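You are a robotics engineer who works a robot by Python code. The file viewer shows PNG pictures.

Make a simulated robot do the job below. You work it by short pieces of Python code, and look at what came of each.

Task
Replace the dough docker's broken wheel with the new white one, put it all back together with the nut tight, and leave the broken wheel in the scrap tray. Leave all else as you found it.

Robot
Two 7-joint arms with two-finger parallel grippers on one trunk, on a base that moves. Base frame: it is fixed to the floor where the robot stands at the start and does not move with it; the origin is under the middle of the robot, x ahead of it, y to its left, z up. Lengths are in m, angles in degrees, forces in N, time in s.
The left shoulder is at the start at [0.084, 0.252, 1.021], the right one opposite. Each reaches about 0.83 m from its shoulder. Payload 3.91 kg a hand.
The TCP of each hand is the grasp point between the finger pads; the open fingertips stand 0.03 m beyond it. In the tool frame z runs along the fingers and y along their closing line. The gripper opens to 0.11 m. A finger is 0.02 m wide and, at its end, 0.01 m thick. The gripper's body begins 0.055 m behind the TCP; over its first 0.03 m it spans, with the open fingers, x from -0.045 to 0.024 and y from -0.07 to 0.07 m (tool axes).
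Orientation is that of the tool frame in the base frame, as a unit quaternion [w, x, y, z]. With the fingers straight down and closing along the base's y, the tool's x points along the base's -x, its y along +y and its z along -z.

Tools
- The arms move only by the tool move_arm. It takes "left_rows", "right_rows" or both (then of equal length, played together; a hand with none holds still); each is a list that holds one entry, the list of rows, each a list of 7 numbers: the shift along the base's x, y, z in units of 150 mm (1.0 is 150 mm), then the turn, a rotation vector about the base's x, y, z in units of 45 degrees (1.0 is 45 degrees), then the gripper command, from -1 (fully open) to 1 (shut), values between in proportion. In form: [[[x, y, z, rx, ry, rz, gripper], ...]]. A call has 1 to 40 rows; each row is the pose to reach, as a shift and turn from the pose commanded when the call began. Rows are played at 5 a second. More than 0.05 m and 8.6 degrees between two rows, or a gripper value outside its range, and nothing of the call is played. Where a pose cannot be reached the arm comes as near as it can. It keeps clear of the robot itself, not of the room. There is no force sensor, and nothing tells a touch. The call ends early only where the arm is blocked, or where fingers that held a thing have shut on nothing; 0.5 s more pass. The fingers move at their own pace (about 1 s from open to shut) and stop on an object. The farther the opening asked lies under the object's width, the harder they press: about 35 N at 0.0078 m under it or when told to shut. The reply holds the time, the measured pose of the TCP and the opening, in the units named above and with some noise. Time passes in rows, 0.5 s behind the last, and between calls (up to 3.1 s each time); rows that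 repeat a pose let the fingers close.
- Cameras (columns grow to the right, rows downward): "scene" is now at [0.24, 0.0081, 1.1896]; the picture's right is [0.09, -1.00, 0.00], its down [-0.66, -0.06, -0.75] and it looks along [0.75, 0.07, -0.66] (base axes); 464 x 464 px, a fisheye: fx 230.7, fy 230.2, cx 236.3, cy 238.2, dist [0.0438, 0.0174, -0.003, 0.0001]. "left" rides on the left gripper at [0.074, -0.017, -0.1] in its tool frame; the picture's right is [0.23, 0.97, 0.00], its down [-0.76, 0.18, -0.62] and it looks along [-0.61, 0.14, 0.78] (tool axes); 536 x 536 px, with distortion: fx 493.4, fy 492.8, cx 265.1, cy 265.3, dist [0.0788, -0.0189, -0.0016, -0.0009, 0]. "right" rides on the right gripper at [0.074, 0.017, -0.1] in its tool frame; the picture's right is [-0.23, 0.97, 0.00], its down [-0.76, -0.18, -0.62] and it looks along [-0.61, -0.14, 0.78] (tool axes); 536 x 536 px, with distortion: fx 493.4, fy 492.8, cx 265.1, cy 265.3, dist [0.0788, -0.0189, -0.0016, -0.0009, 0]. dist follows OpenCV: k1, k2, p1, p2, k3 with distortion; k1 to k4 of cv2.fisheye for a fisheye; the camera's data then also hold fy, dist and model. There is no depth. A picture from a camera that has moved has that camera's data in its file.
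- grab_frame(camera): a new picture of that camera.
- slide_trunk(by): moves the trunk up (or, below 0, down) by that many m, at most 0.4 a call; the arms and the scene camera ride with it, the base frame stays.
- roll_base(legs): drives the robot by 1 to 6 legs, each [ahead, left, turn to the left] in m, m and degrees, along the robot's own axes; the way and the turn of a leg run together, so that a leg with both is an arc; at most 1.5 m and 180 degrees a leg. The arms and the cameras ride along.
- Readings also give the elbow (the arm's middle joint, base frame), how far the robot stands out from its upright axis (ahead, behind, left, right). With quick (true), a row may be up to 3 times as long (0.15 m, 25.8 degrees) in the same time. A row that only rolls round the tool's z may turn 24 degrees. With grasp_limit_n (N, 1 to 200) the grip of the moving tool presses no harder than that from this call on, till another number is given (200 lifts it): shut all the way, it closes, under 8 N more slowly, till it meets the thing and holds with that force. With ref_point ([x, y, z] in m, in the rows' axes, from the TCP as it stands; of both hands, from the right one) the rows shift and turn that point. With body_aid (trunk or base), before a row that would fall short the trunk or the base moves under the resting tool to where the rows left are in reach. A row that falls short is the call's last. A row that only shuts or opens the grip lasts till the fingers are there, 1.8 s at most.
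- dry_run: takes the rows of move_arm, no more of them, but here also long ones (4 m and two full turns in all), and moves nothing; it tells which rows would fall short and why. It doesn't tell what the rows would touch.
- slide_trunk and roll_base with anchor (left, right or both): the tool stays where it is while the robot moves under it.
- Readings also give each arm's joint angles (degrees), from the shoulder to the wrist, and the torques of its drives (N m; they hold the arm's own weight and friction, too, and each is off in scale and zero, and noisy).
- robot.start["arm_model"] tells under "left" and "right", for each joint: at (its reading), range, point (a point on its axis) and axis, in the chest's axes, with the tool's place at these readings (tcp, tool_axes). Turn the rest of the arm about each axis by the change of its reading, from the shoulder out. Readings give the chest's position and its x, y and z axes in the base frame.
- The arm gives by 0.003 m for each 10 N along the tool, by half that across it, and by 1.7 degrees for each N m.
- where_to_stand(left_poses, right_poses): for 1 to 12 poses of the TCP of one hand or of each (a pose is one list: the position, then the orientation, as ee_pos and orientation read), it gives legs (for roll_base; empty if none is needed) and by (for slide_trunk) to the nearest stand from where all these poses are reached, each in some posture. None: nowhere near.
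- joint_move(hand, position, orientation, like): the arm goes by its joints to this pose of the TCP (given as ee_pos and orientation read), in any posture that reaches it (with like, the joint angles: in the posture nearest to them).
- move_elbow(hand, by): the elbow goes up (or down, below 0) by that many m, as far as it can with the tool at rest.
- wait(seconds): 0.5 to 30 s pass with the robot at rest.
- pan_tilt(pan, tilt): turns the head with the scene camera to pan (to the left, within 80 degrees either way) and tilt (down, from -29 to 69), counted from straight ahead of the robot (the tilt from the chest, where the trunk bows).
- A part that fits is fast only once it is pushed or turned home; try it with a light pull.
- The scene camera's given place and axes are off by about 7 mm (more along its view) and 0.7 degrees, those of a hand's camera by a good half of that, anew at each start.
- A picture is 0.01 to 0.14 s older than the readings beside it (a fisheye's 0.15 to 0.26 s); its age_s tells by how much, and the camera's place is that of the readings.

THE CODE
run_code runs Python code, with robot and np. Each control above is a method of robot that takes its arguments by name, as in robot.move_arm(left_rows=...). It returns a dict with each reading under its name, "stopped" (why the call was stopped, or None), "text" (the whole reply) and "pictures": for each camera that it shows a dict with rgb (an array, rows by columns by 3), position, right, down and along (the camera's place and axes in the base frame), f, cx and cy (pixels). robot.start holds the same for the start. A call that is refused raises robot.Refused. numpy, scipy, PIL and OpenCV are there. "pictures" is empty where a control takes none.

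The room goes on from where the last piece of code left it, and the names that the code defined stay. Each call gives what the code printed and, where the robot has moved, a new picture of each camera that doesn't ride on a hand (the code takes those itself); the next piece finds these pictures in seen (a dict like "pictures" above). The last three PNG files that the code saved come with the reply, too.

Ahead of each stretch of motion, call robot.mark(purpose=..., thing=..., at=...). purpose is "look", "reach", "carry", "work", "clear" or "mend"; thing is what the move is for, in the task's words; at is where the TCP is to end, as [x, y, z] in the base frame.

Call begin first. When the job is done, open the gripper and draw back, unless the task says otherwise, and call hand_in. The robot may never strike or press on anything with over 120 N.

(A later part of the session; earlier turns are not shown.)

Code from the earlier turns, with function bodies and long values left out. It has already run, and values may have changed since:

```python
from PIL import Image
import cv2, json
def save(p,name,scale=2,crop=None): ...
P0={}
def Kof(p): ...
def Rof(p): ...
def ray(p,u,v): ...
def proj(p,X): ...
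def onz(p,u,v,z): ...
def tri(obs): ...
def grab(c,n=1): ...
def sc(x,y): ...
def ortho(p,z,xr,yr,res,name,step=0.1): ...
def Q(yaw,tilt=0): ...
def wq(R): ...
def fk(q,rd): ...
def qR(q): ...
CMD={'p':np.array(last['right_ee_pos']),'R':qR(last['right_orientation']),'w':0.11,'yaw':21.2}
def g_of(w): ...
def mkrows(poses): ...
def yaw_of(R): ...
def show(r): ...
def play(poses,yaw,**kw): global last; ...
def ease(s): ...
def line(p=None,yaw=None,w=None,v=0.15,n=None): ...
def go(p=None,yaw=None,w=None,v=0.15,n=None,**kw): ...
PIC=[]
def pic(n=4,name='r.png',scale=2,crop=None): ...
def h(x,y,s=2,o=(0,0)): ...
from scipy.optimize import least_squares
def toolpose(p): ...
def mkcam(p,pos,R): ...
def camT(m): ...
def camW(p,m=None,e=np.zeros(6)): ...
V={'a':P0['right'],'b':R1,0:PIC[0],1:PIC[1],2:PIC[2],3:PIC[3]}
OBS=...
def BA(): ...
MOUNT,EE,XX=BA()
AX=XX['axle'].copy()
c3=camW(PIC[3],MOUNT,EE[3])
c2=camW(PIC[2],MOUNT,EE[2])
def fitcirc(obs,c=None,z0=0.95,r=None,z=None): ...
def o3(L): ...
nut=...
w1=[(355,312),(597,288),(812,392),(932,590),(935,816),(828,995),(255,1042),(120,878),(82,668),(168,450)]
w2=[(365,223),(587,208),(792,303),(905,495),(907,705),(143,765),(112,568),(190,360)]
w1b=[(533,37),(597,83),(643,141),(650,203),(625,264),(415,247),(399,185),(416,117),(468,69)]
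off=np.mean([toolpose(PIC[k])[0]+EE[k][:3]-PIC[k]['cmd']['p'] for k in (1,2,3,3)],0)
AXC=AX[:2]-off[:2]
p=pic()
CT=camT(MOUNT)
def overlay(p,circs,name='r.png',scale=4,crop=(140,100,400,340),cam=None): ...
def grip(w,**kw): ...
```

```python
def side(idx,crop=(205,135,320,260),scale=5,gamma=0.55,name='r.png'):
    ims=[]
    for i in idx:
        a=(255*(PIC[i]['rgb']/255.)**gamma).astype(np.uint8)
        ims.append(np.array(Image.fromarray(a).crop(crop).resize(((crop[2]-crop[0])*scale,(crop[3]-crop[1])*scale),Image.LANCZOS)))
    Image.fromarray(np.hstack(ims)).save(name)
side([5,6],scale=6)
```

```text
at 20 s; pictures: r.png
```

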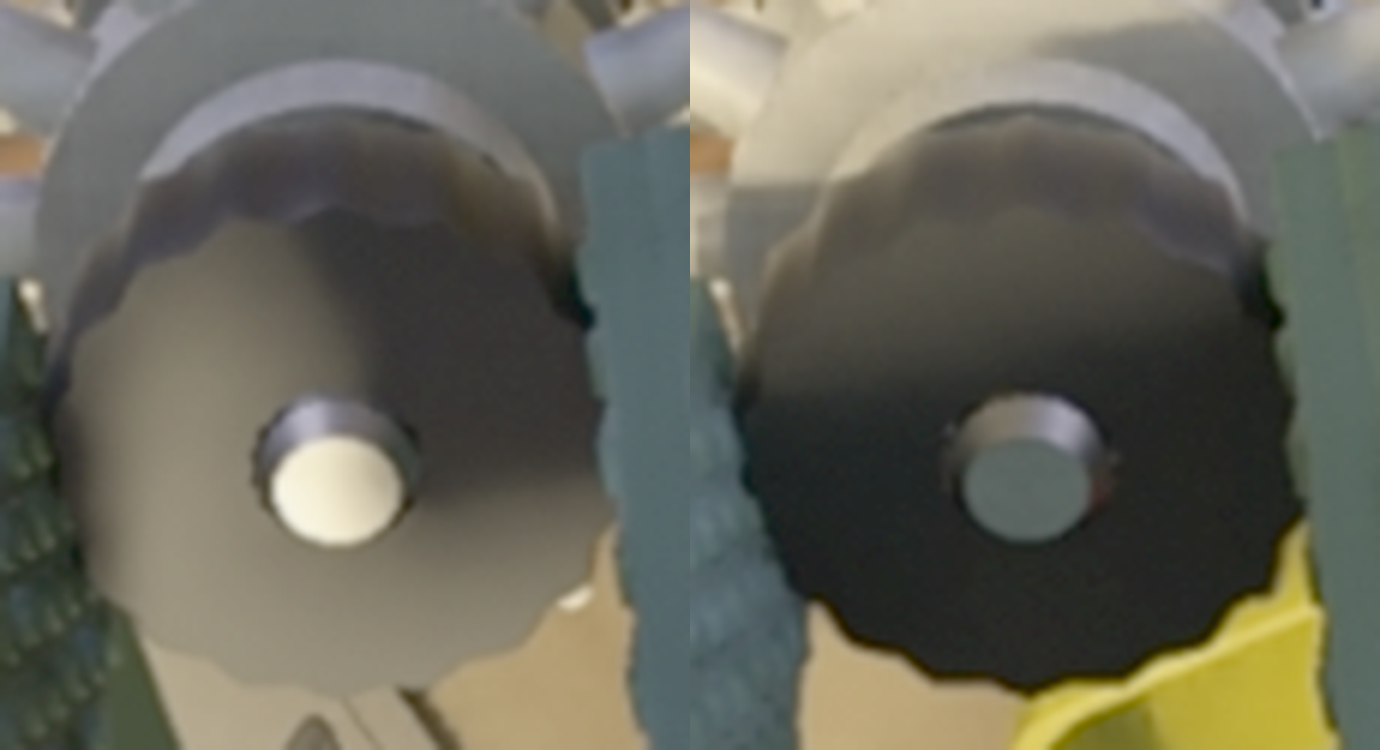

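```python
def mkrows(poses):
    rows=[];prev=np.zeros(3)
    for p,R,w in poses:
        rv=(R*CMD['R'].inv()).as_rotvec(degrees=True);a=np.linalg.norm(rv)
        if a>1e-6:
            rv=min([rv,rv*(a-360)/a,rv*(a+360)/a],key=lambda x:np.linalg.norm(x-prev))
        prev=rv
        rows.append([*map(float,(np.array(p)-CMD['p'])/0.15),*map(float,rv/45),g_of(w)])
    return rows
def spin(yaw,dz=0,w=None,step=20,**kw):
    n=int(np.ceil(abs(yaw-CMD['yaw'])/step))+1
    return go(CMD['p']+[0,0,dz],yaw,w,n=n,**kw)
robot.mark(purpose="work",thing="nut of the dough docker",at=[*map(float,AXC),0.979])
ps,y=line(CMD['p']+[0,0,.0008],65,0,n=14)
print(robot.dry_run(right_rows=[mkrows(ps)])['text'])
try: play(ps,y)
except robot.Refused as e: print(e)
pic(name='r0.png');side([5,len(PIC)-1],scale=6)
```

```text
every row is in reach
t 22.8 stop None pos [0.7472 0.0613 0.9792] err mm [0.  1.2 0.1] rot err [-0.04 -0.16 -0.32] w 0.0277
   q [ 122.2   26.8 -103.4   86.6  -81.6   81.3 -165.4] tau [17.55 -1.1   7.9  -0.82 -0.12  0.21 -0.24] chest [0.2205 0.0005 1.1778]
pic 7
at 23 s; pictures: scene, r0.png, r.png
```

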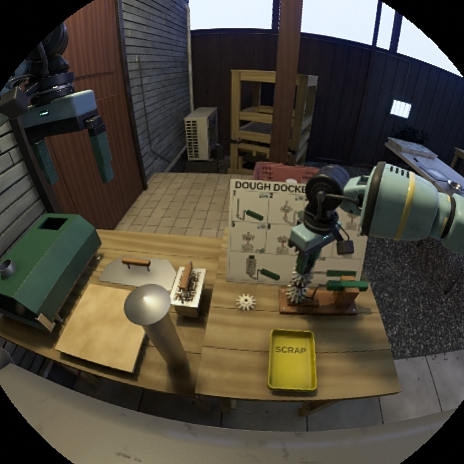

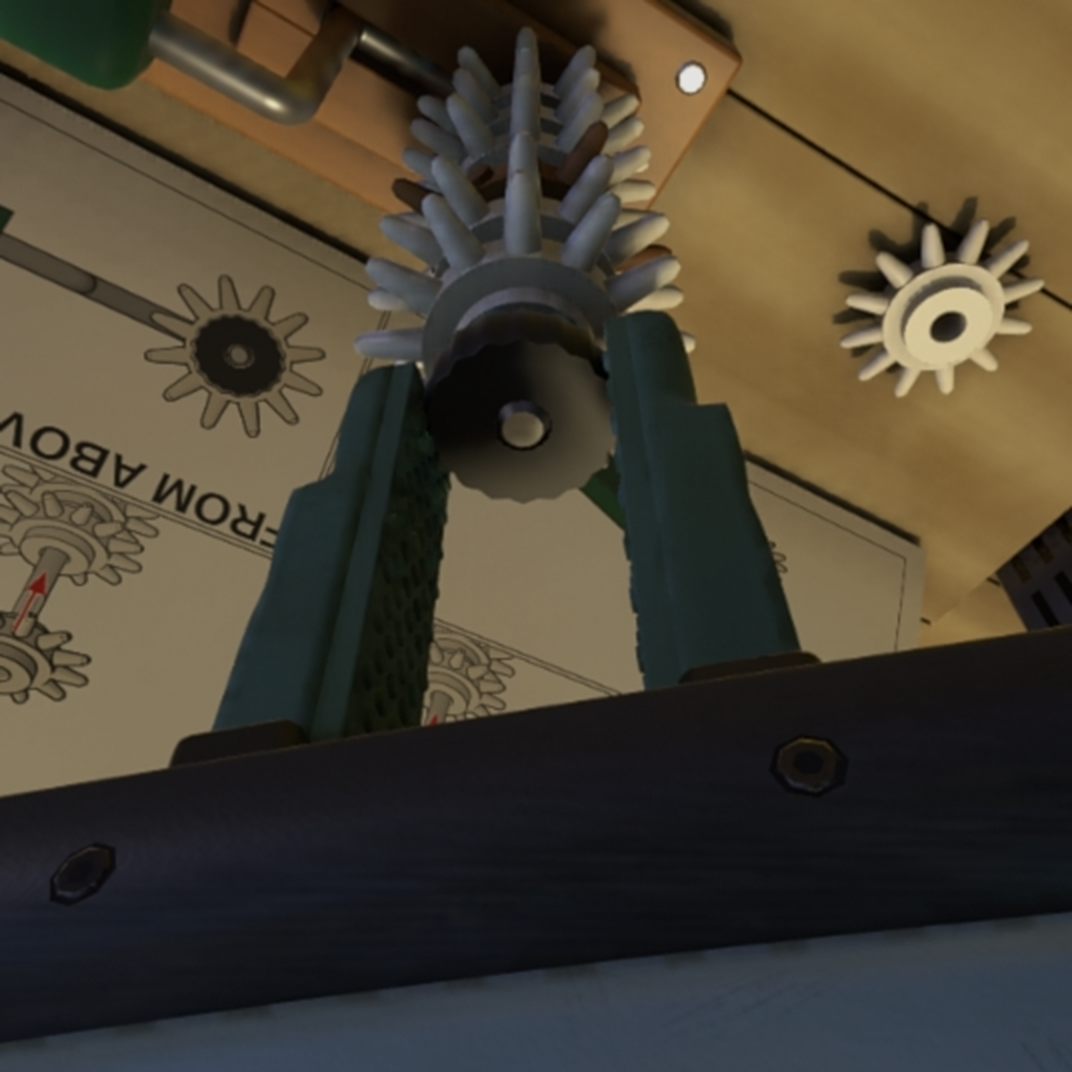

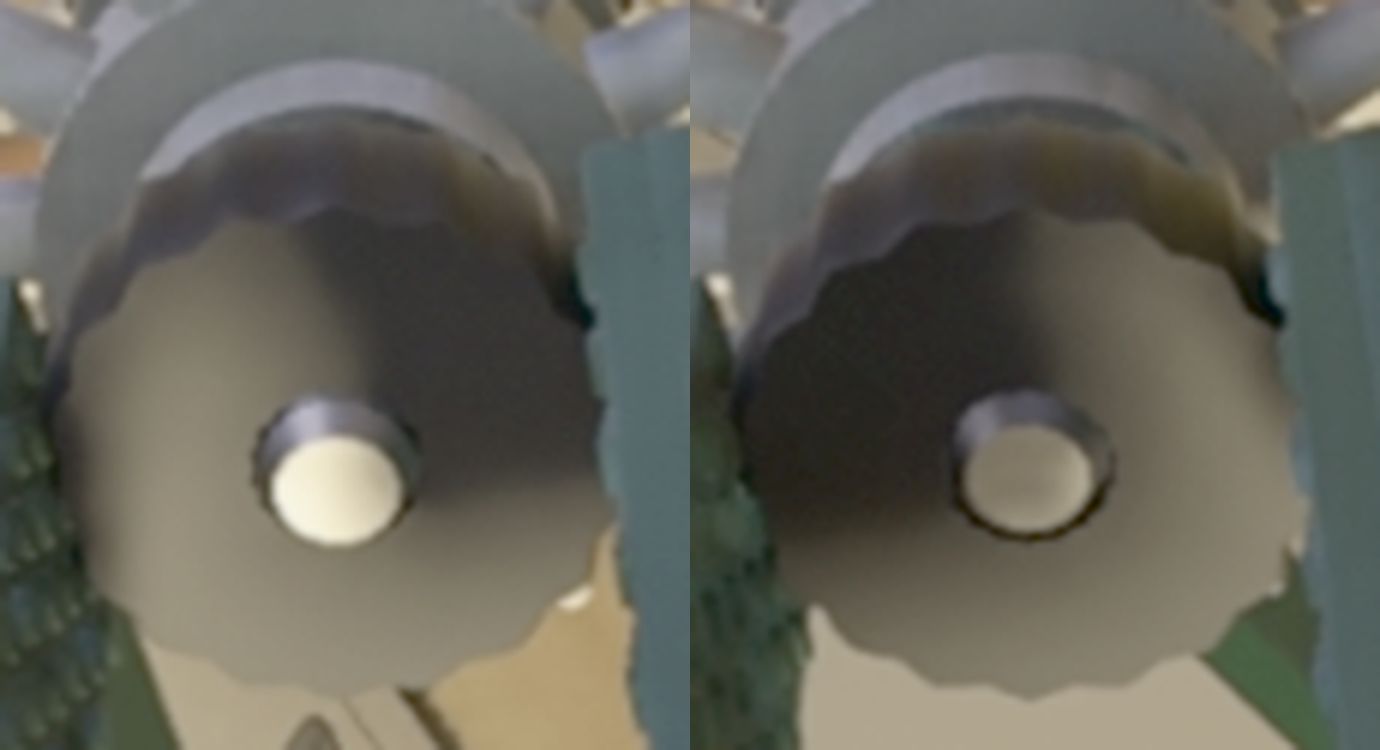

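```python
turned=330.
PITCH=0.00125
def znut(): return 0.978+turned/360*PITCH
def unscrew(bias=0.001):
    global turned
    robot.mark(purpose="work",thing="nut of the dough docker",at=[*map(float,AXC),znut()+.0012])
    grip(0.040)
    r=go([*AXC,znut()],-265,0.040,n=15)
    if r['stopped']: return
    grip(0.0);pic(name=None)
    turned+=330
    r=go([*AXC,znut()+bias],65,0.0,n=16)
    pic(name='r0.png')
unscrew()
side([7,len(PIC)-1],scale=6)
```

```text
t 23.5 stop None pos [0.7472 0.0611 0.9788] err mm [ 0.   1.  -0.3] rot err [-0.04 -0.16 -0.32] w 0.0406
   q [ 122.2   26.9 -103.4   86.6  -81.6   81.3 -165.4] tau [19.59 -0.78  8.66 -0.91  0.05  0.14 -0.16] chest [0.2206 0.0005 1.1777]
t 27.0 stop None pos [0.747  0.0591 0.9784] err mm [-0.2 -1.  -0.7] rot err [ 0.08 -0.08 -0.38] w 0.0406
   q [ 139.6   18.9 -130.4   86.7  -60.3   63.4  158.2] tau [18.75 -0.62  7.36 -3.52  0.11  0.13 -0.19] chest [0.2221 0.0008 1.1767]
t 27.5 stop None pos [0.747  0.0591 0.9784] err mm [-0.2 -1.  -0.7] rot err [ 0.    0.   -0.06] w 0.0278
   q [ 139.6   19.  -130.3   86.7  -60.3   63.4  157.9] tau [19.43 -0.82  6.76 -3.11  0.07  0.02 -0.15] chest [0.2222 0.0007 1.1767]
pic 8
t 31.1 stop None pos [0.7477 0.0598 0.9809] err mm [ 0.5 -0.3 -0.4] rot err [0.17 0.38 0.09] w 0.0279
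   q [ 122.    27.  -102.9   86.3  -81.3   81.7 -166.1] tau [19.9  -0.84  9.5  -0.92 -0.07  0.04 -0.23] chest [0.2222 0.0007 1.1791]
pic 9
at 31 s; pictures: scene, r0.png, r.png
```

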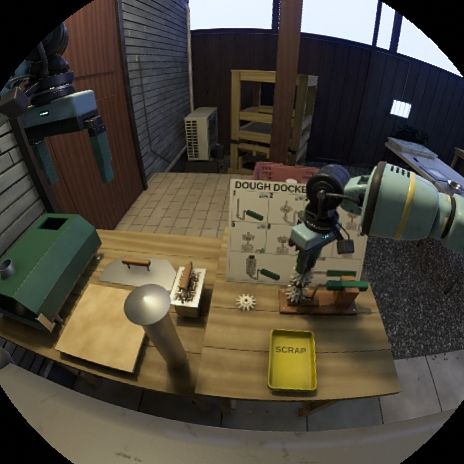

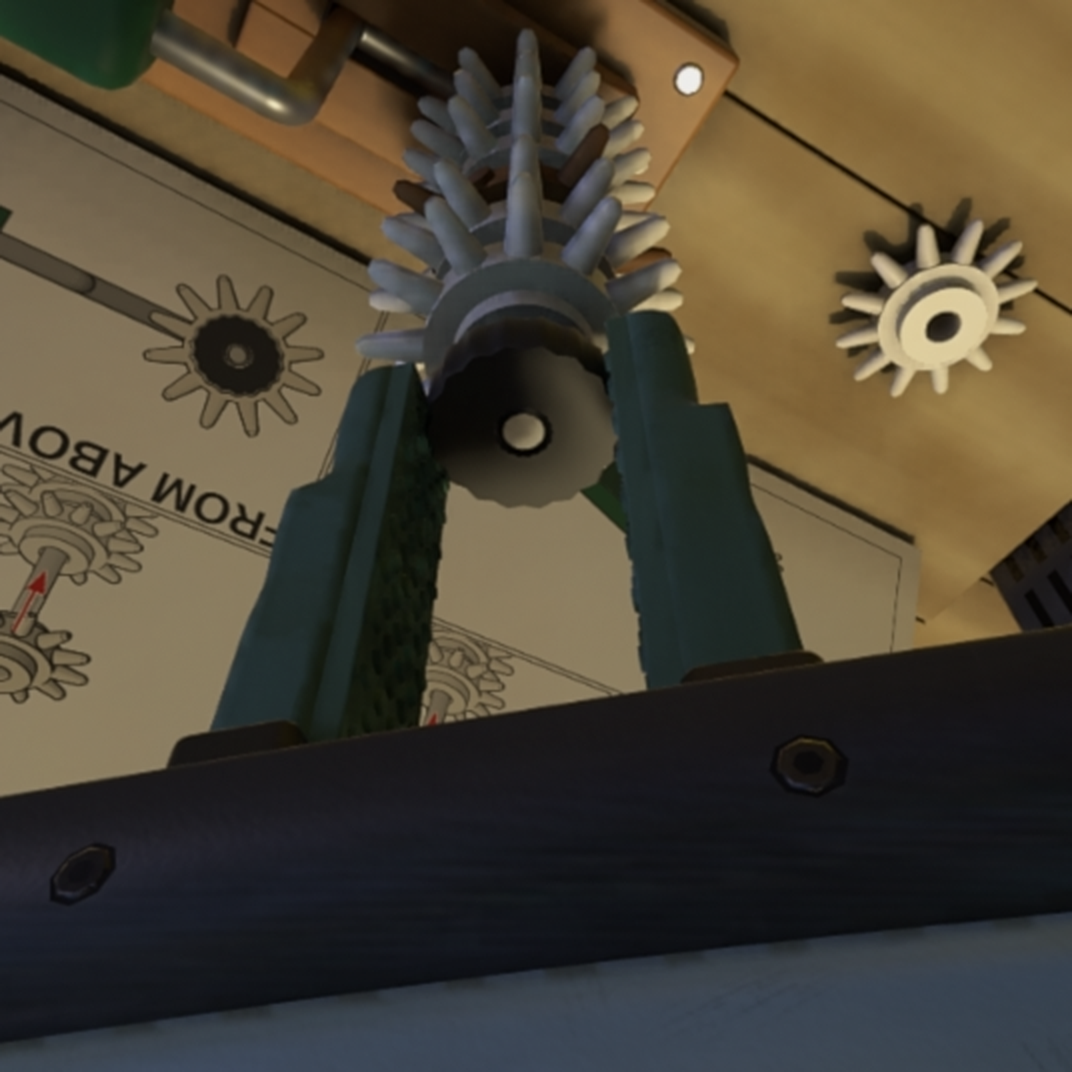

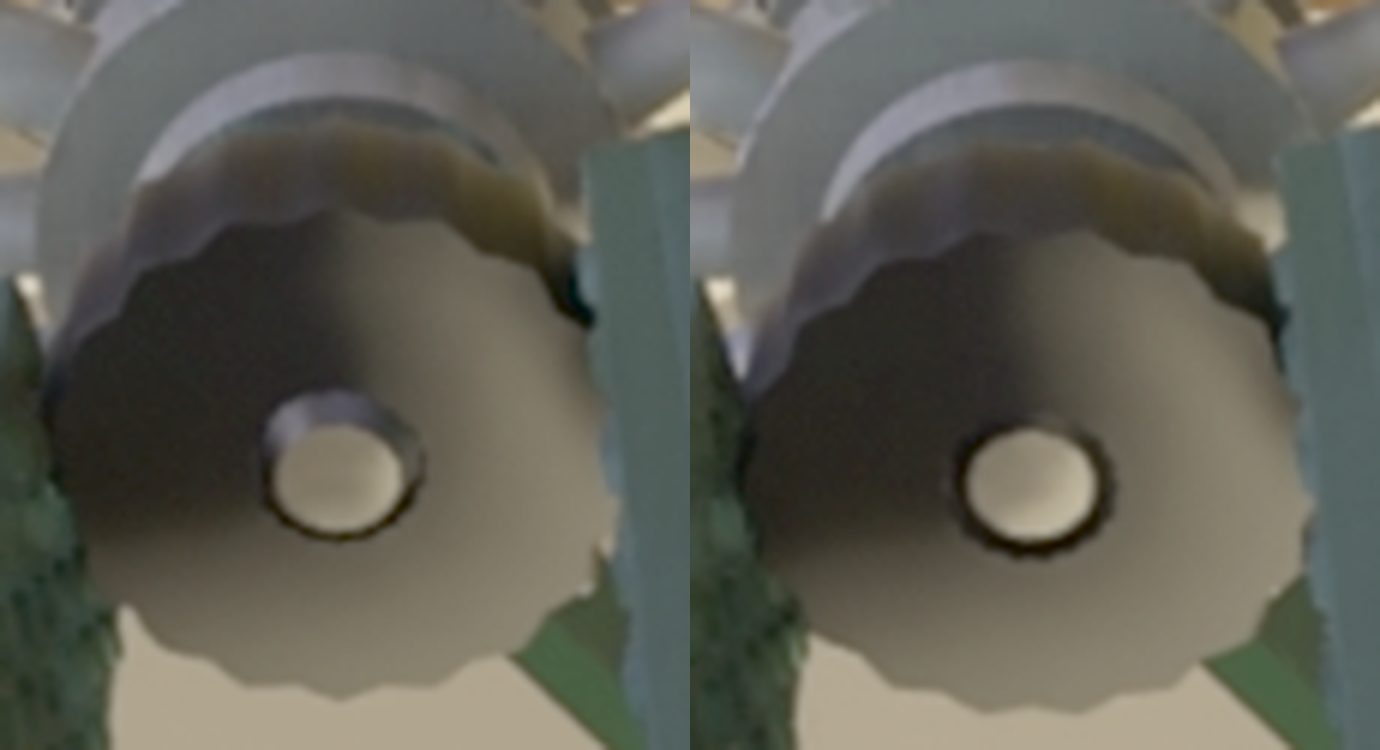

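```python
unscrew(0.0015)
side([9,len(PIC)-1],scale=6)
```

```text
t 31.6 stop None pos [0.7478 0.0598 0.9811] err mm [ 0.6 -0.3 -0.2] rot err [0.32 0.34 0.09] w 0.04
   q [ 122.    27.  -102.9   86.2  -81.3   81.6 -166.1] tau [19.94 -1.79  8.58 -1.36  0.11  0.13 -0.17] chest [0.222  0.0007 1.1792]
t 35.1 stop None pos [0.748  0.0601 0.9804] err mm [0.8 0.  0.1] rot err [ 0.25 -0.07 -0.22] w 0.04
   q [ 139.4   18.8 -130.6   86.7  -60.2   62.9  158. ] tau [19.12 -0.72  6.99 -3.24  0.06  0.13 -0.25] chest [0.222  0.0007 1.1794]
t 35.6 stop None pos [0.7479 0.06   0.9808] err mm [ 0.7 -0.1  0.5] rot err [ 0.25 -0.07 -0.22] w 0.0288
   q [ 139.4   18.9 -130.6   86.7  -60.2   63.   158. ] tau [19.16 -0.99  6.62 -3.14 -0.04  0.05 -0.19] chest [0.2219 0.0007 1.1794]
pic 10
t 39.2 stop None pos [0.7477 0.0598 0.9828] err mm [ 0.5 -0.3 -0.1] rot err [ 0.13  0.22 -0.  ] w 0.0288
   q [ 121.6   27.  -102.    86.3  -81.8   82.4 -165.9] tau [20.08 -1.14  9.82 -1.37 -0.04  0.13 -0.16] chest [0.2221 0.0007 1.1794]
pic 11
at 39 s; pictures: scene, r0.png, r.png
```

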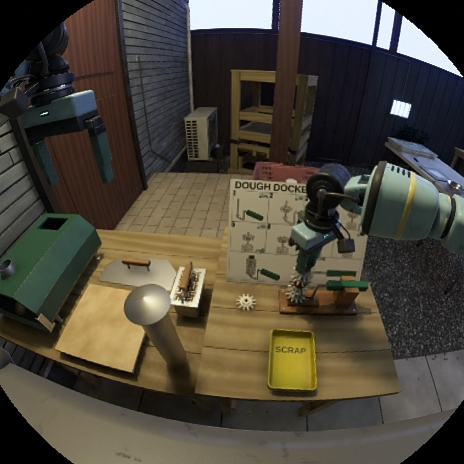

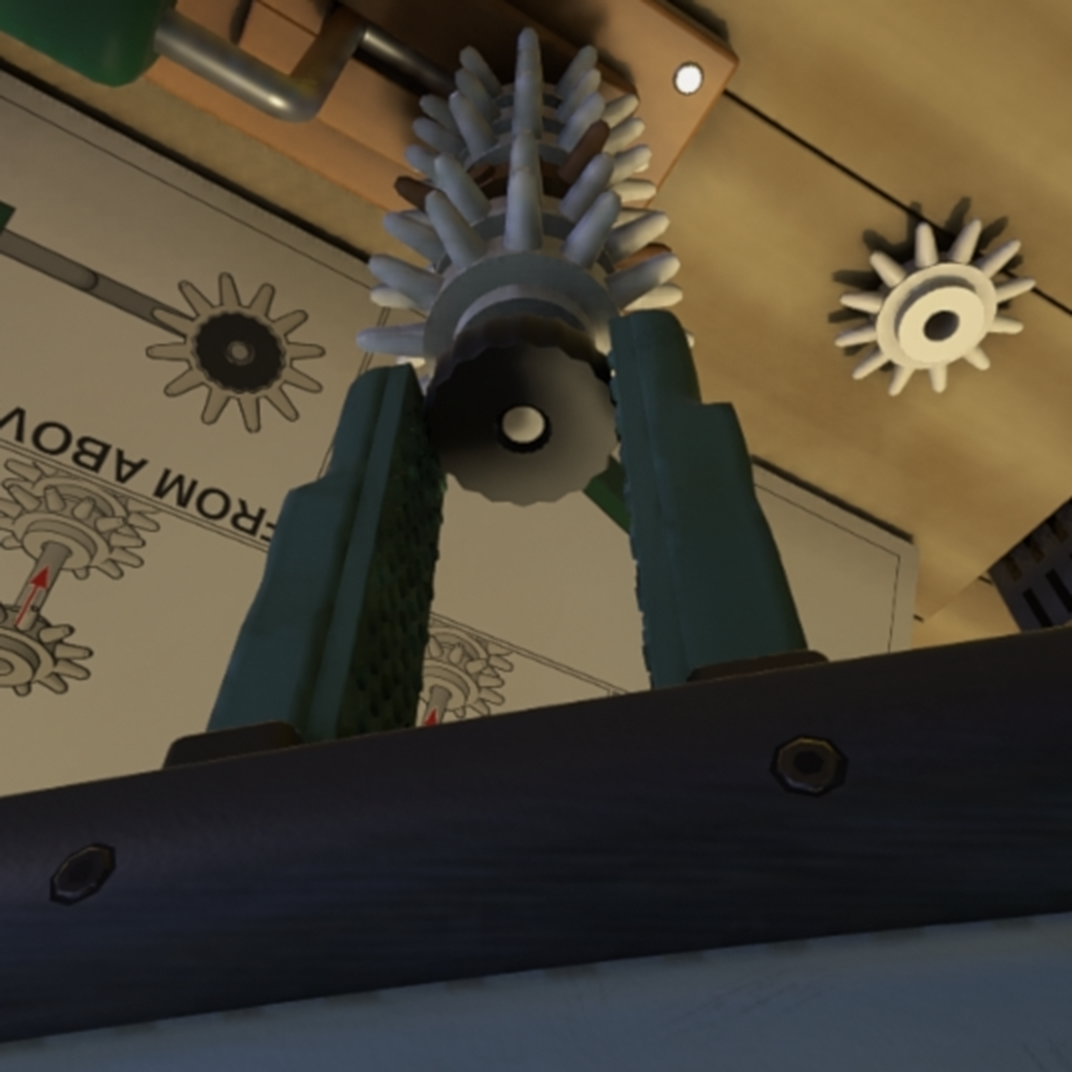

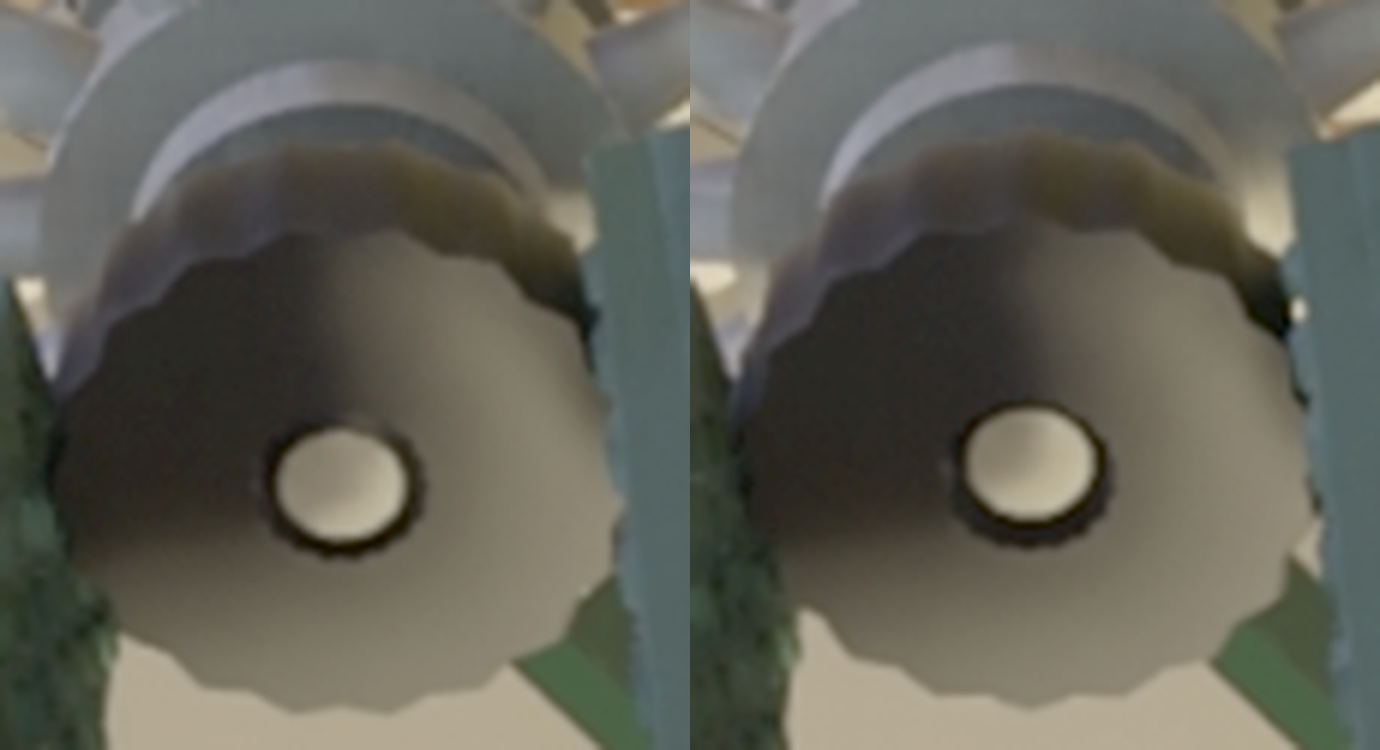

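```python
unscrew(0.0015)
side([len(PIC)-3,len(PIC)-1],scale=6)
```

```text
t 39.7 stop None pos [0.7478 0.0598 0.983 ] err mm [ 0.6 -0.3  0.1] rot err [ 0.07  0.32 -0.  ] w 0.04
   q [ 121.5   27.  -102.    86.2  -81.7   82.4 -166. ] tau [19.7  -1.73  8.4  -0.92  0.02  0.14 -0.11] chest [0.2219 0.0007 1.1794]
t 43.3 stop None pos [0.7465 0.0608 0.9807] err mm [-0.7  0.7 -0.7] rot err [-0.01  0.16 -0.06] w 0.04
   q [ 138.5   19.2 -129.5   86.3  -61.    63.9  157.9] tau [18.81 -1.12  7.04 -3.15 -0.03  0.08 -0.14] chest [ 0.221  -0.0013  1.1812]
t 43.8 stop None pos [0.7465 0.0607 0.9806] err mm [-0.7  0.6 -0.8] rot err [-0.01  0.16 -0.22] w 0.0275
   q [ 138.5   19.2 -129.5   86.3  -61.    63.9  158.1] tau [19.18 -1.19  7.06 -3.31 -0.01  0.03 -0.19] chest [ 0.2209 -0.0013  1.1812]
pic 12
t 47.5 stop None pos [0.7464 0.0604 0.9836] err mm [-0.8  0.3 -0.5] rot err [ 0.    0.   -0.32] w 0.0275
   q [ 122.2   27.  -102.7   86.6  -81.5   81.9 -165.5] tau [20.9  -1.85  9.38 -1.18  0.13 -0.12 -0.19] chest [0.2217 0.0004 1.1803]
pic 13
at 47 s; pictures: scene, r0.png, r.png
```

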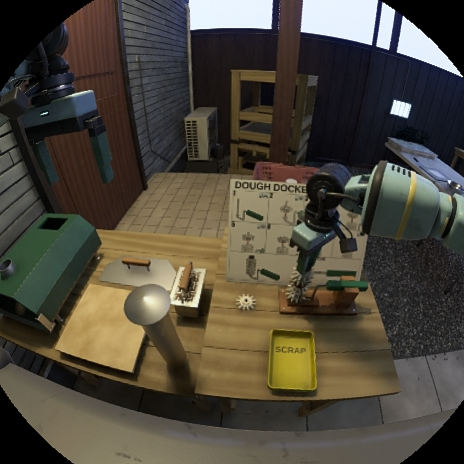

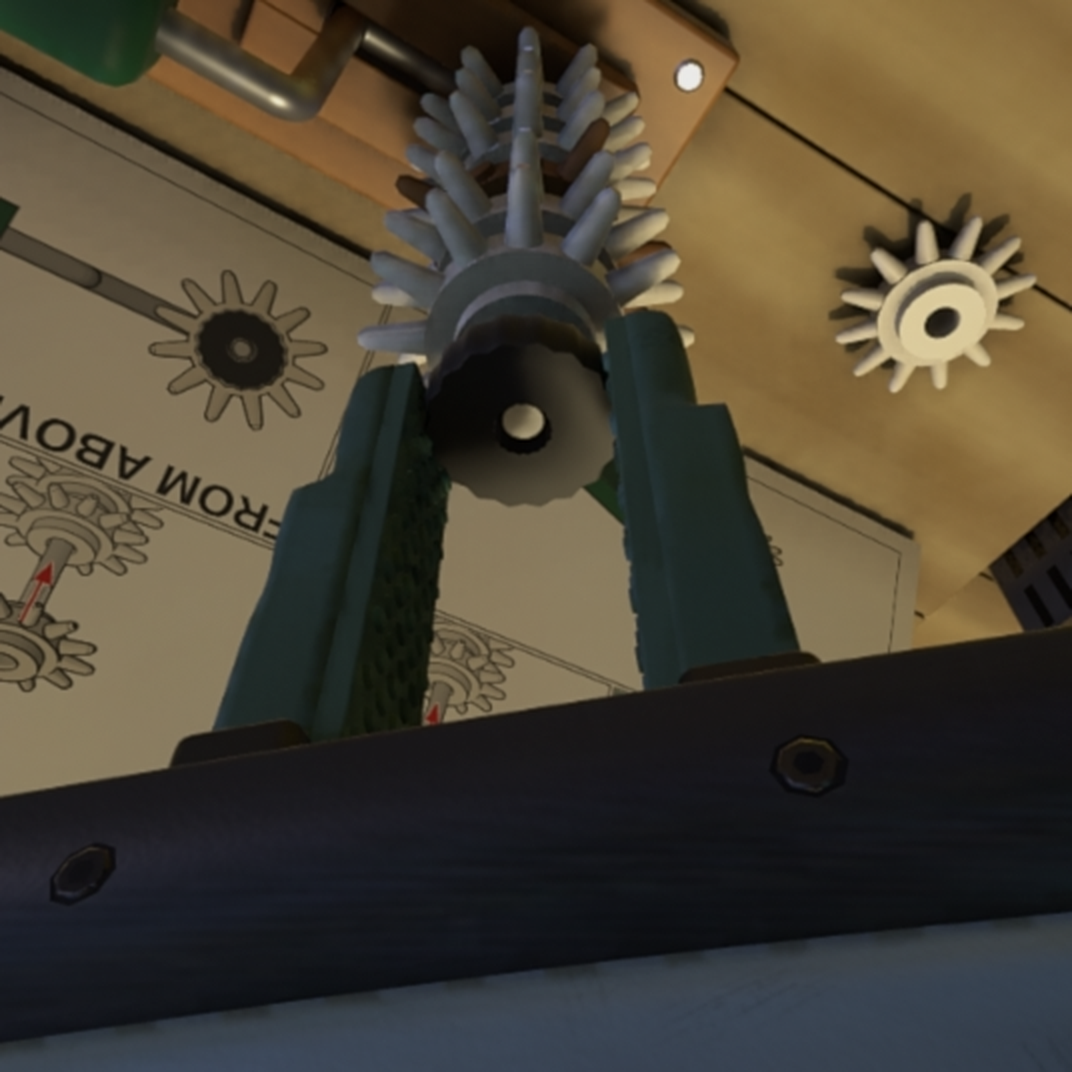

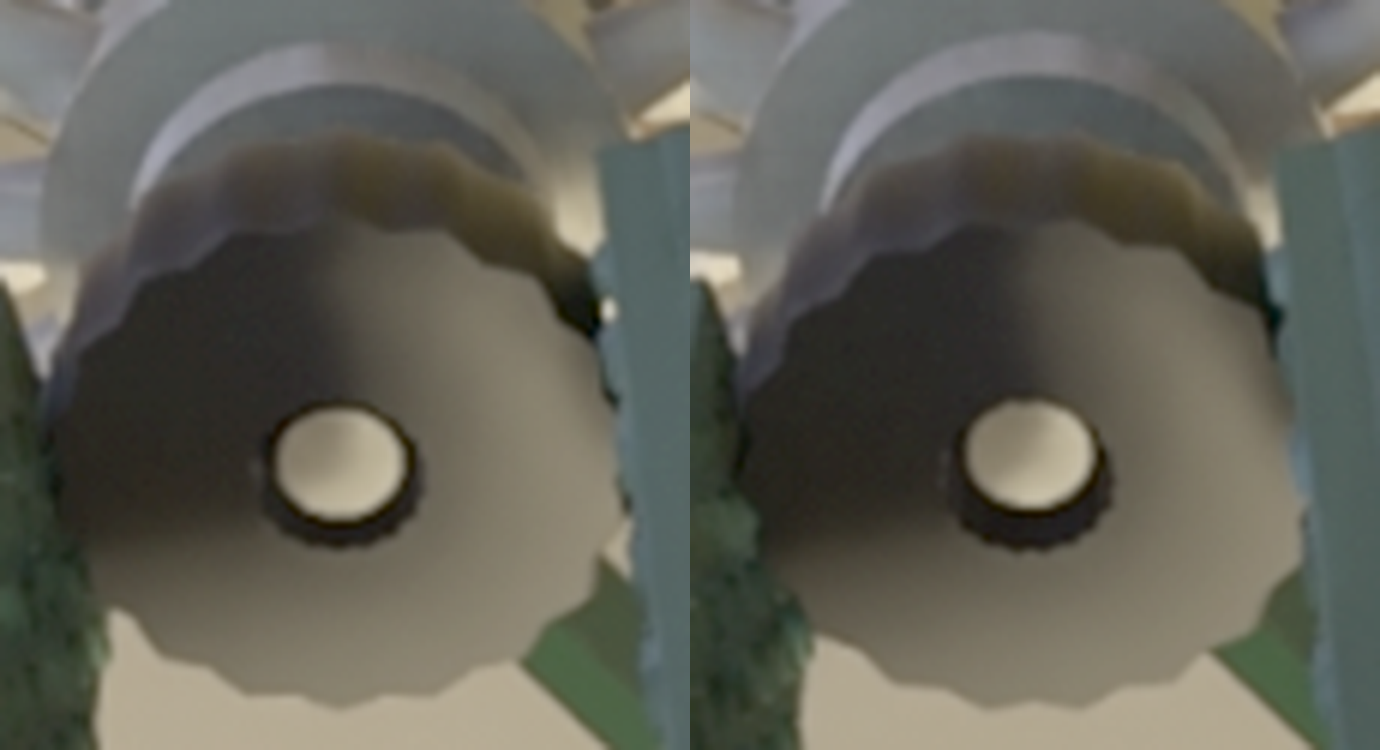

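```python
unscrew(0.0015)
side([len(PIC)-3,len(PIC)-2,len(PIC)-1],scale=5,crop=(205,125,320,260))
import os;os.remove('r0.png')
```

```text
t 48.0 stop None pos [0.7463 0.0609 0.9838] err mm [-0.9  0.8 -0.3] rot err [-0.1  -0.06 -0.32] w 0.0406
   q [ 122.2   26.9 -102.7   86.5  -81.5   81.9 -165.5] tau [19.42 -1.36  8.54 -1.2   0.01  0.05 -0.14] chest [0.2214 0.0007 1.1803]
t 51.4 stop None pos [0.7485 0.0603 0.9818] err mm [ 1.3  0.2 -0.8] rot err [ 0.    0.   -0.38] w 0.0406
   q [ 138.7   19.5 -129.    86.4  -61.4   64.5  158.5] tau [19.53 -1.55  6.56 -3.17  0.1   0.04 -0.17] chest [0.2216 0.0006 1.18  ]
t 51.9 stop None pos [0.7485 0.0604 0.9818] err mm [ 1.3  0.3 -0.8] rot err [ 0.    0.   -0.38] w 0.0281
   q [ 138.7   19.5 -129.    86.4  -61.4   64.5  158.5] tau [18.97 -0.55  7.05 -3.43 -0.05  0.08 -0.19] chest [0.2216 0.0007 1.18  ]
pic 14
t 55.5 stop None pos [0.7459 0.0596 0.9853] err mm [-1.3 -0.5  0.1] rot err [0.35 0.09 0.25] w 0.0281
   q [ 122.1   27.3 -102.3   86.8  -81.5   82.1 -165.9] tau [19.11 -0.93  8.62 -0.9  -0.03  0.03 -0.14] chest [0.2216 0.0006 1.1801]
pic 15
at 56 s; pictures: scene, r.png
```

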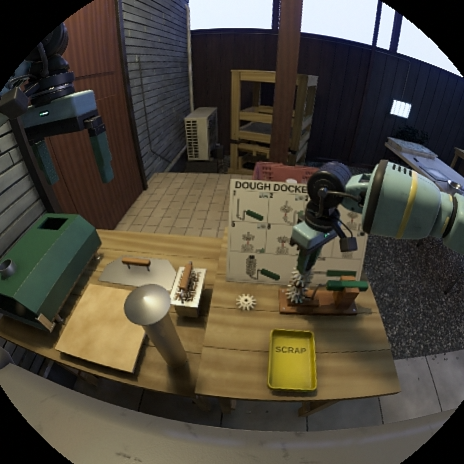

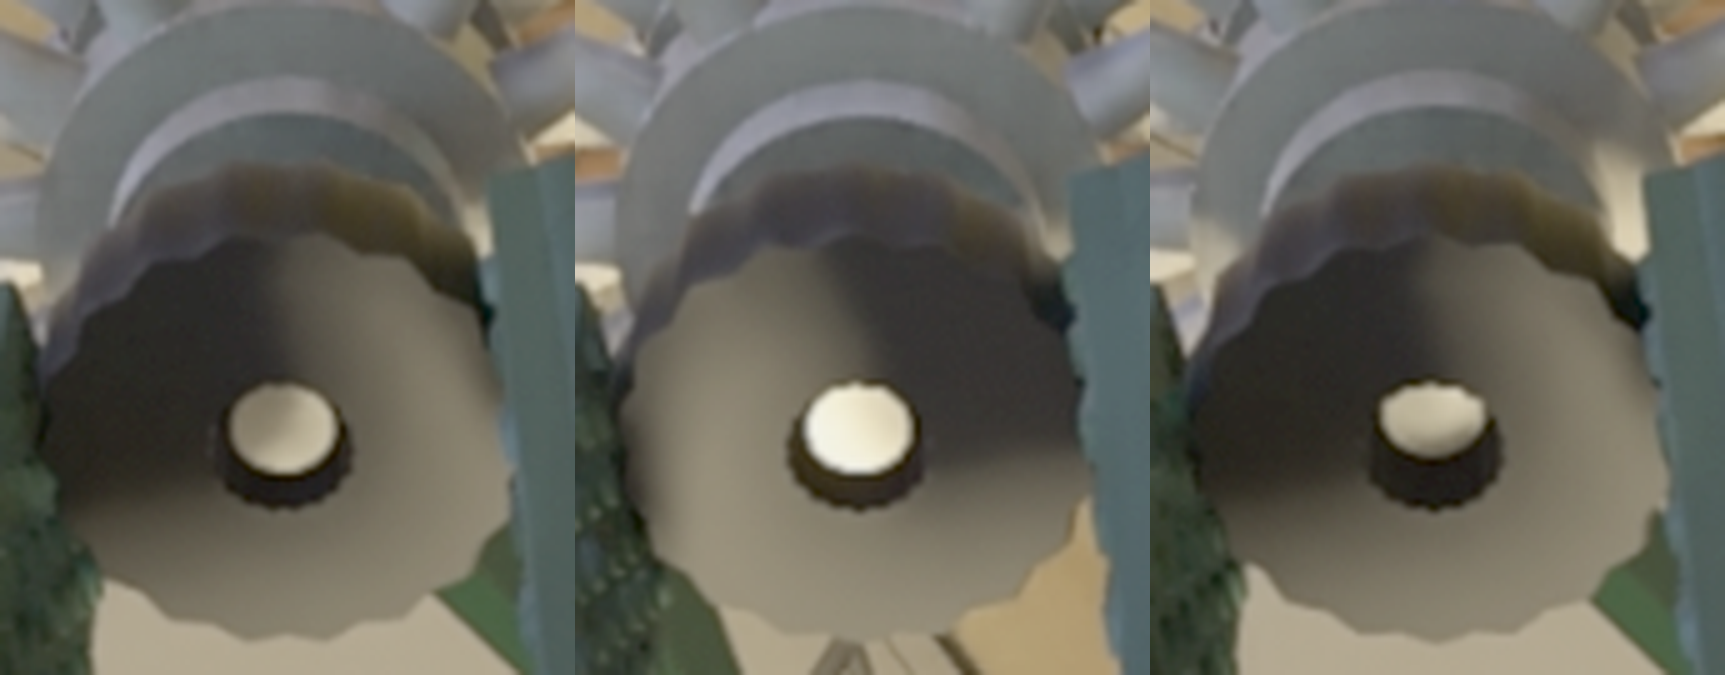

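```python
from scipy.ndimage import gaussian_filter1d, map_coordinates
def edge(p,v0,v1,sign,cols=(259,265)):
    g=p['rgb'][:,cols[0]:cols[1]].astype(float).mean((1,2));d=sign*gaussian_filter1d(g,.8,order=1)
    i=v0+np.argmax(d[v0:v1]);return i+.5*(d[i-1]-d[i+1])/(d[i-1]-2*d[i]+d[i+1])
for i in [5]+list(range(7,len(PIC))):
    p=PIC[i];a=edge(p,210,228,-1);b=edge(p,223,231,1);hh=edge(p,143,155,-1)
    print(i,'axle edge %.2f bore edge %.2f diff %.2f hub %.2f diff %.2f'%(a,b,b-a,hh,b-hh),p['cmd']['p'][2].round(4))
```

```text
5 axle edge 224.92 bore edge 228.49 diff 3.57 hub 151.93 diff 76.55 0.978
7 axle edge 222.79 bore edge 225.35 diff 2.56 hub 150.54 diff 74.81 0.9791
8 axle edge 225.86 bore edge 228.49 diff 2.64 hub 153.66 diff 74.83 0.9791
9 axle edge 224.02 bore edge 227.91 diff 3.89 hub 151.82 diff 76.09 0.9813
10 axle edge 222.56 bore edge 226.14 diff 3.57 hub 150.22 diff 75.92 0.9803
11 axle edge 220.46 bore edge 226.07 diff 5.61 hub 148.54 diff 77.53 0.9829
12 axle edge 220.90 bore edge 226.61 diff 5.71 hub 148.79 diff 77.82 0.9814
13 axle edge 218.84 bore edge 226.53 diff 7.69 hub 146.95 diff 79.58 0.9841
14 axle edge 218.87 bore edge 226.74 diff 7.87 hub 147.78 diff 78.96 0.9826
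15 axle edge 215.28 bore edge 226.71 diff 11.43 hub 145.68 diff 81.03 0.9852
at 56 s; pictures: none, as the robot has not moved
```

```python
robot.mark(purpose="work",thing="nut of the dough docker",at=[*map(float,AXC),0.9885])
go(CMD['p']+[0,0,.003],n=3)
pic(name='r0.png')
side([len(PIC)-2,len(PIC)-1],scale=5,crop=(205,115,320,260))
```

```text
t 56.3 stop None pos [0.7477 0.0594 0.9871] err mm [ 0.5 -0.7 -1.1] rot err [ 0.19  0.12 -0.07] w 0.0281
   q [ 122.3   27.2 -102.2   86.6  -81.3   82.3 -165.8] tau [19.81 -0.77  8.61 -0.79  0.05  0.08 -0.18] chest [0.2215 0.0007 1.1801]
pic 16
at 56 s; pictures: scene, r0.png, r.png
```

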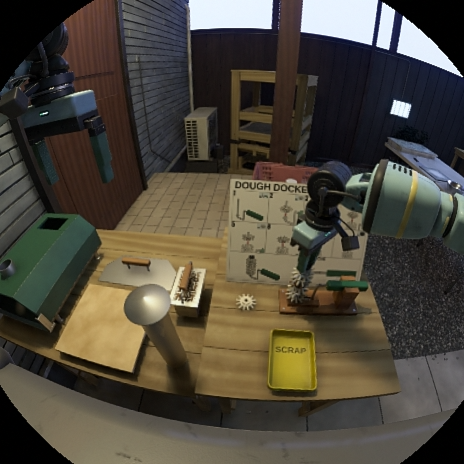

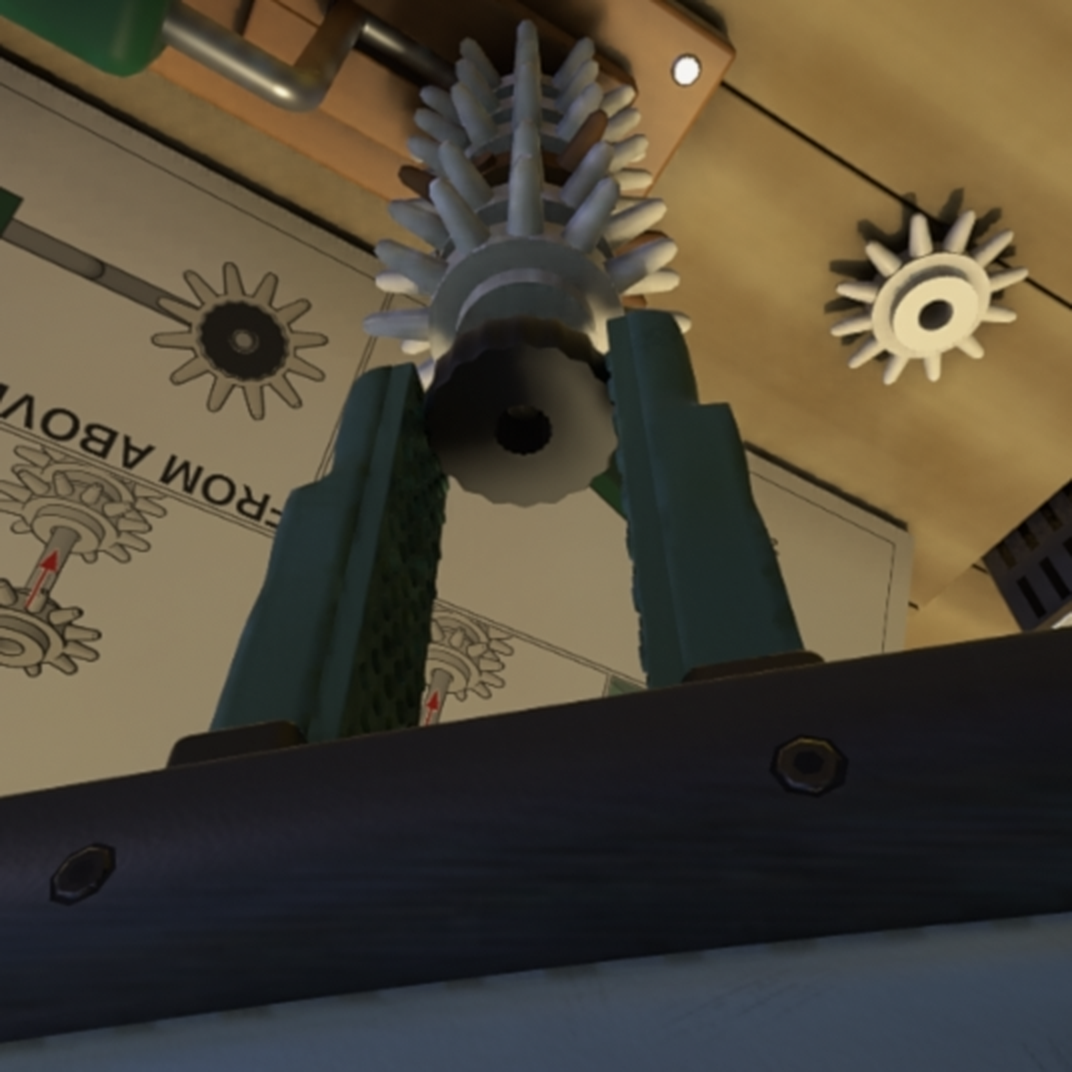

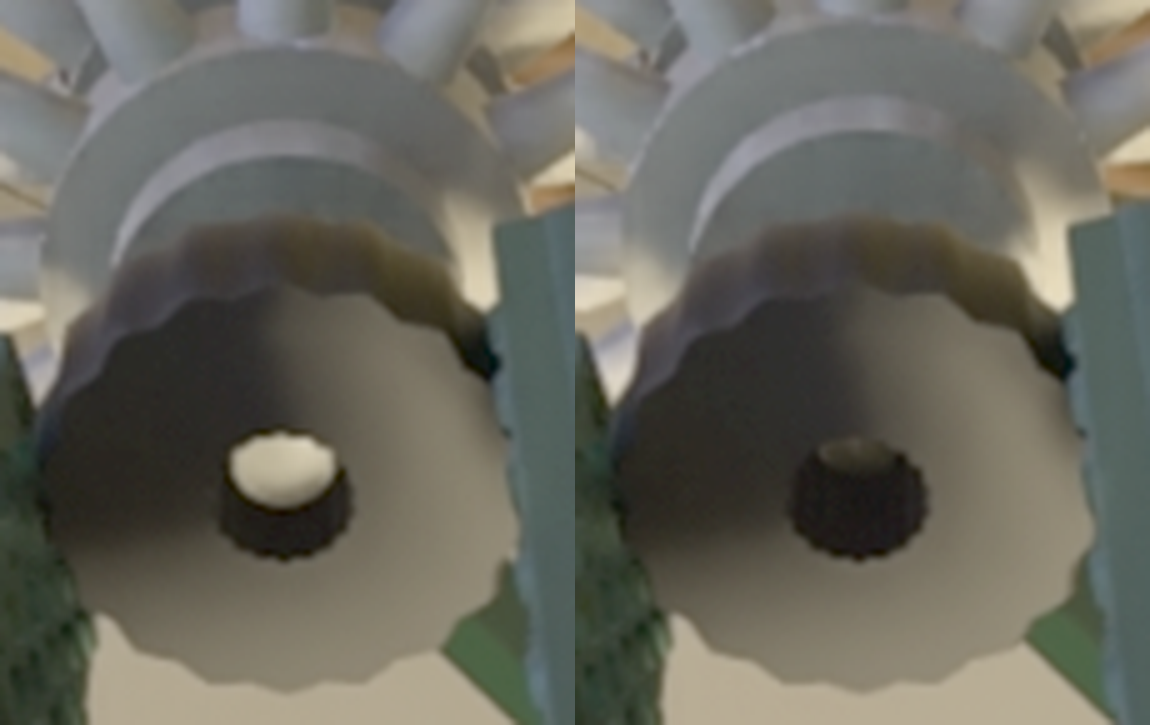

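```python
V.update({5:PIC[5],6:PIC[6],7:PIC[7]})
OBS['axle'].update({5:(522.3,433.3),6:(522,432.3),7:(522.3,429.5)})
OBS['new']={3:(686.5,440.5),5:(764.5,480),6:(171,391),7:(947,326)}
OBS['FL'].update({5:(683.5,170.5),7:(691,78)})
OBS['BL']={1:(664,79.5),6:(366,81)}
OBS['pw'].update({5:(135,179),7:(238.5,355.5)})
OBS['grid'].update({5:(101,421)})
MOUNT,EE,XX=BA();CT=camT(MOUNT)
C={k:camW(V[k],MOUNT,EE[k]) for k in V}
TH=np.radians(21);NN=np.array([np.cos(TH),np.sin(TH)]);TT=np.array([-np.sin(TH),np.cos(TH)])
def nt(p): return np.array([p[:2]@NN,p[:2]@TT])
def xy(n,t): return n*NN+t*TT
# plank seam seen from opposite sides -> table height
for z in [0.796,0.80,0.804,0.808]:
    print(z,[nt(onz(C[k],*h(*uv),z)) for k,uv in [(6,(20,521)),(6,(360,329)),(7,(760,108)),(7,(1066,301)),(5,(720,240)),(5,(897,607))]])
print('new',fitcirc([(C[6],*h(x,y)) for x,y in [(176,293),(226,314),(262,350),(273,394),(262,429),(228,450),(183,453),(135,436),(100,403),(82,362),(91,321),(126,296)]]+[(C[7],*h(x,y)) for x,y in [(930,223),(983,220),(1028,243),(1044,283),(1032,328),(996,370),(947,393),(898,396),(859,379),(841,344),(846,301),(878,255)]],z0=.81))
print('tray',[nt(onz(C[2],*h(*uv),0.828)) for uv in [(200,220),(460,380),(48,485),(310,578)]])
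print('blk',nt(XX['blk']),'FR',nt(XX['FR']),'axle',nt(XX['axle']),'corner',nt(onz(C['b'],*h(330,152),.80)))
for k in [1,2,3,5,6,7]: print(k,(toolpose(PIC[k])[0]+EE[k][:3]-PIC[k]['cmd']['p'])*1e3)
```

```text
cost 30.97666675317111 75 mount mm [ 3.3842  3.2311 -4.0706] deg [0.1664 0.1972 0.3425] sd [0.7471 0.3277 1.2588] f [0.0096 0.0002 0.001  0.0304]
axle [0.7465 0.0613 0.9587] [0.27   0.2659 1.2192]
FR [ 0.7852 -0.1164  0.8122] [0.9619 0.8057 2.4132]
FL [0.7073 0.0777 0.8141] [0.4098 0.3955 1.8506]
pw [0.8403 0.0519 0.8413] [0.8801 0.5031 2.1814]
grid [0.8516 0.0916 0.884 ] [0.8738 0.644  1.797 ]
pn [ 0.9274 -0.0412  0.9246] [1.6526 0.8273 2.424 ]
blk [ 0.7909 -0.0924  0.9009] [0.8898 0.7111 2.0575]
new [0.6859 0.1821 0.815 ] [0.6709 1.2162 2.2635]
BL [0.7632 0.1003 0.813 ] [0.4586 0.5278 2.187 ]
0.796 [array([0.6848, 0.0217]), array([ 0.6879, -0.1307]), array([ 0.6875, -0.1556]), array([ 0.6859, -0.039 ]), array([ 0.6875, -0.1505]), array([0.6851, 0.0209])]
0.8 [array([0.6863, 0.0179]), array([ 0.6893, -0.1324]), array([ 0.6869, -0.1569]), array([ 0.6854, -0.0419]), array([ 0.6874, -0.1523]), array([0.685 , 0.0167])]
0.804 [array([0.6877, 0.014 ]), array([ 0.6907, -0.1341]), array([ 0.6864, -0.1582]), array([ 0.6849, -0.0448]), array([ 0.6872, -0.1541]), array([0.6849, 0.0125])]
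0.808 [array([0.6891, 0.0102]), array([ 0.6921, -0.1358]), array([ 0.6858, -0.1595]), array([ 0.6844, -0.0478]), array([ 0.6871, -0.1559]), array([0.6848, 0.0083])]
new (array([0.6858, 0.1819]), np.float64(0.8071), np.float64(0.0289), 'rms mm 0.22')
tray [array([ 0.617 , -0.1471]), array([ 0.6163, -0.251 ]), array([ 0.4786, -0.1419]), array([ 0.4941, -0.2507])]
blk [ 0.7053 -0.3697] FR [ 0.6914 -0.39  ] axle [ 0.7189 -0.2103] corner [ 0.451  -0.4838]
1 [-0.6492  1.6945 -0.3979]
2 [-0.4646  0.78   -0.7986]
3 [-0.7154  0.9819  0.1138]
5 [-0.8876  1.1731  0.9623]
6 [-0.5125  0.896   0.6474]
7 [-1.0144  1.2922  0.8904]
at 56 s; pictures: none, as the robot has not moved
```

```python
AX=XX['axle'].copy()
def o5(L): return [(C[5],*h(x,y,6,(205,135))) for x,y in L]
print('hub top',fitcirc(o5([(340,103)]),c=AX,r=.0123,z0=.94),'hub base',fitcirc(o5([(340,60),(140,182),(200,105),(480,103),(553,220)]),c=AX,z0=.94),'nut bottom',fitcirc(o5([(340,115)]),c=AX,r=.0146,z0=.95))
NUTP=xy(0.625,-0.415)
robot.mark(purpose="carry",thing="nut of the dough docker",at=[*map(float,NUTP),0.831])
ps,_=line([*AXC,1.03],65,n=6)
ps=[(p,Q(65-max(0,i-2)*5),w) for i,(p,R,w) in enumerate(ps)]
play(ps,50)
pic(name='r0.png');save(PIC[-1],'r.png',6,(180,30,350,260))
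```

```text
hub top (array([0.7465, 0.0613]), np.float64(0.9415), 0.0123, 'rms mm 0.00') hub base (array([0.7465, 0.0613]), np.float64(0.9354), np.float64(0.0119), 'rms mm 0.07') nut bottom (array([0.7465, 0.0613]), np.float64(0.9476), 0.0146, 'rms mm 0.00')
t 58.0 stop None pos [0.7464 0.06   1.0298] err mm [-0.8 -0.1 -0.2] rot err [-0.16 -0.2  -0.05] w 0.0281
   q [ 126.    27.  -100.5   85.9  -78.5   86.3 -151.4] tau [18.93 -0.9   8.15 -1.04 -0.09 -0.03 -0.17] chest [0.2216 0.0007 1.1801]
pic 17
at 58 s; pictures: scene, r0.png, r.png
```

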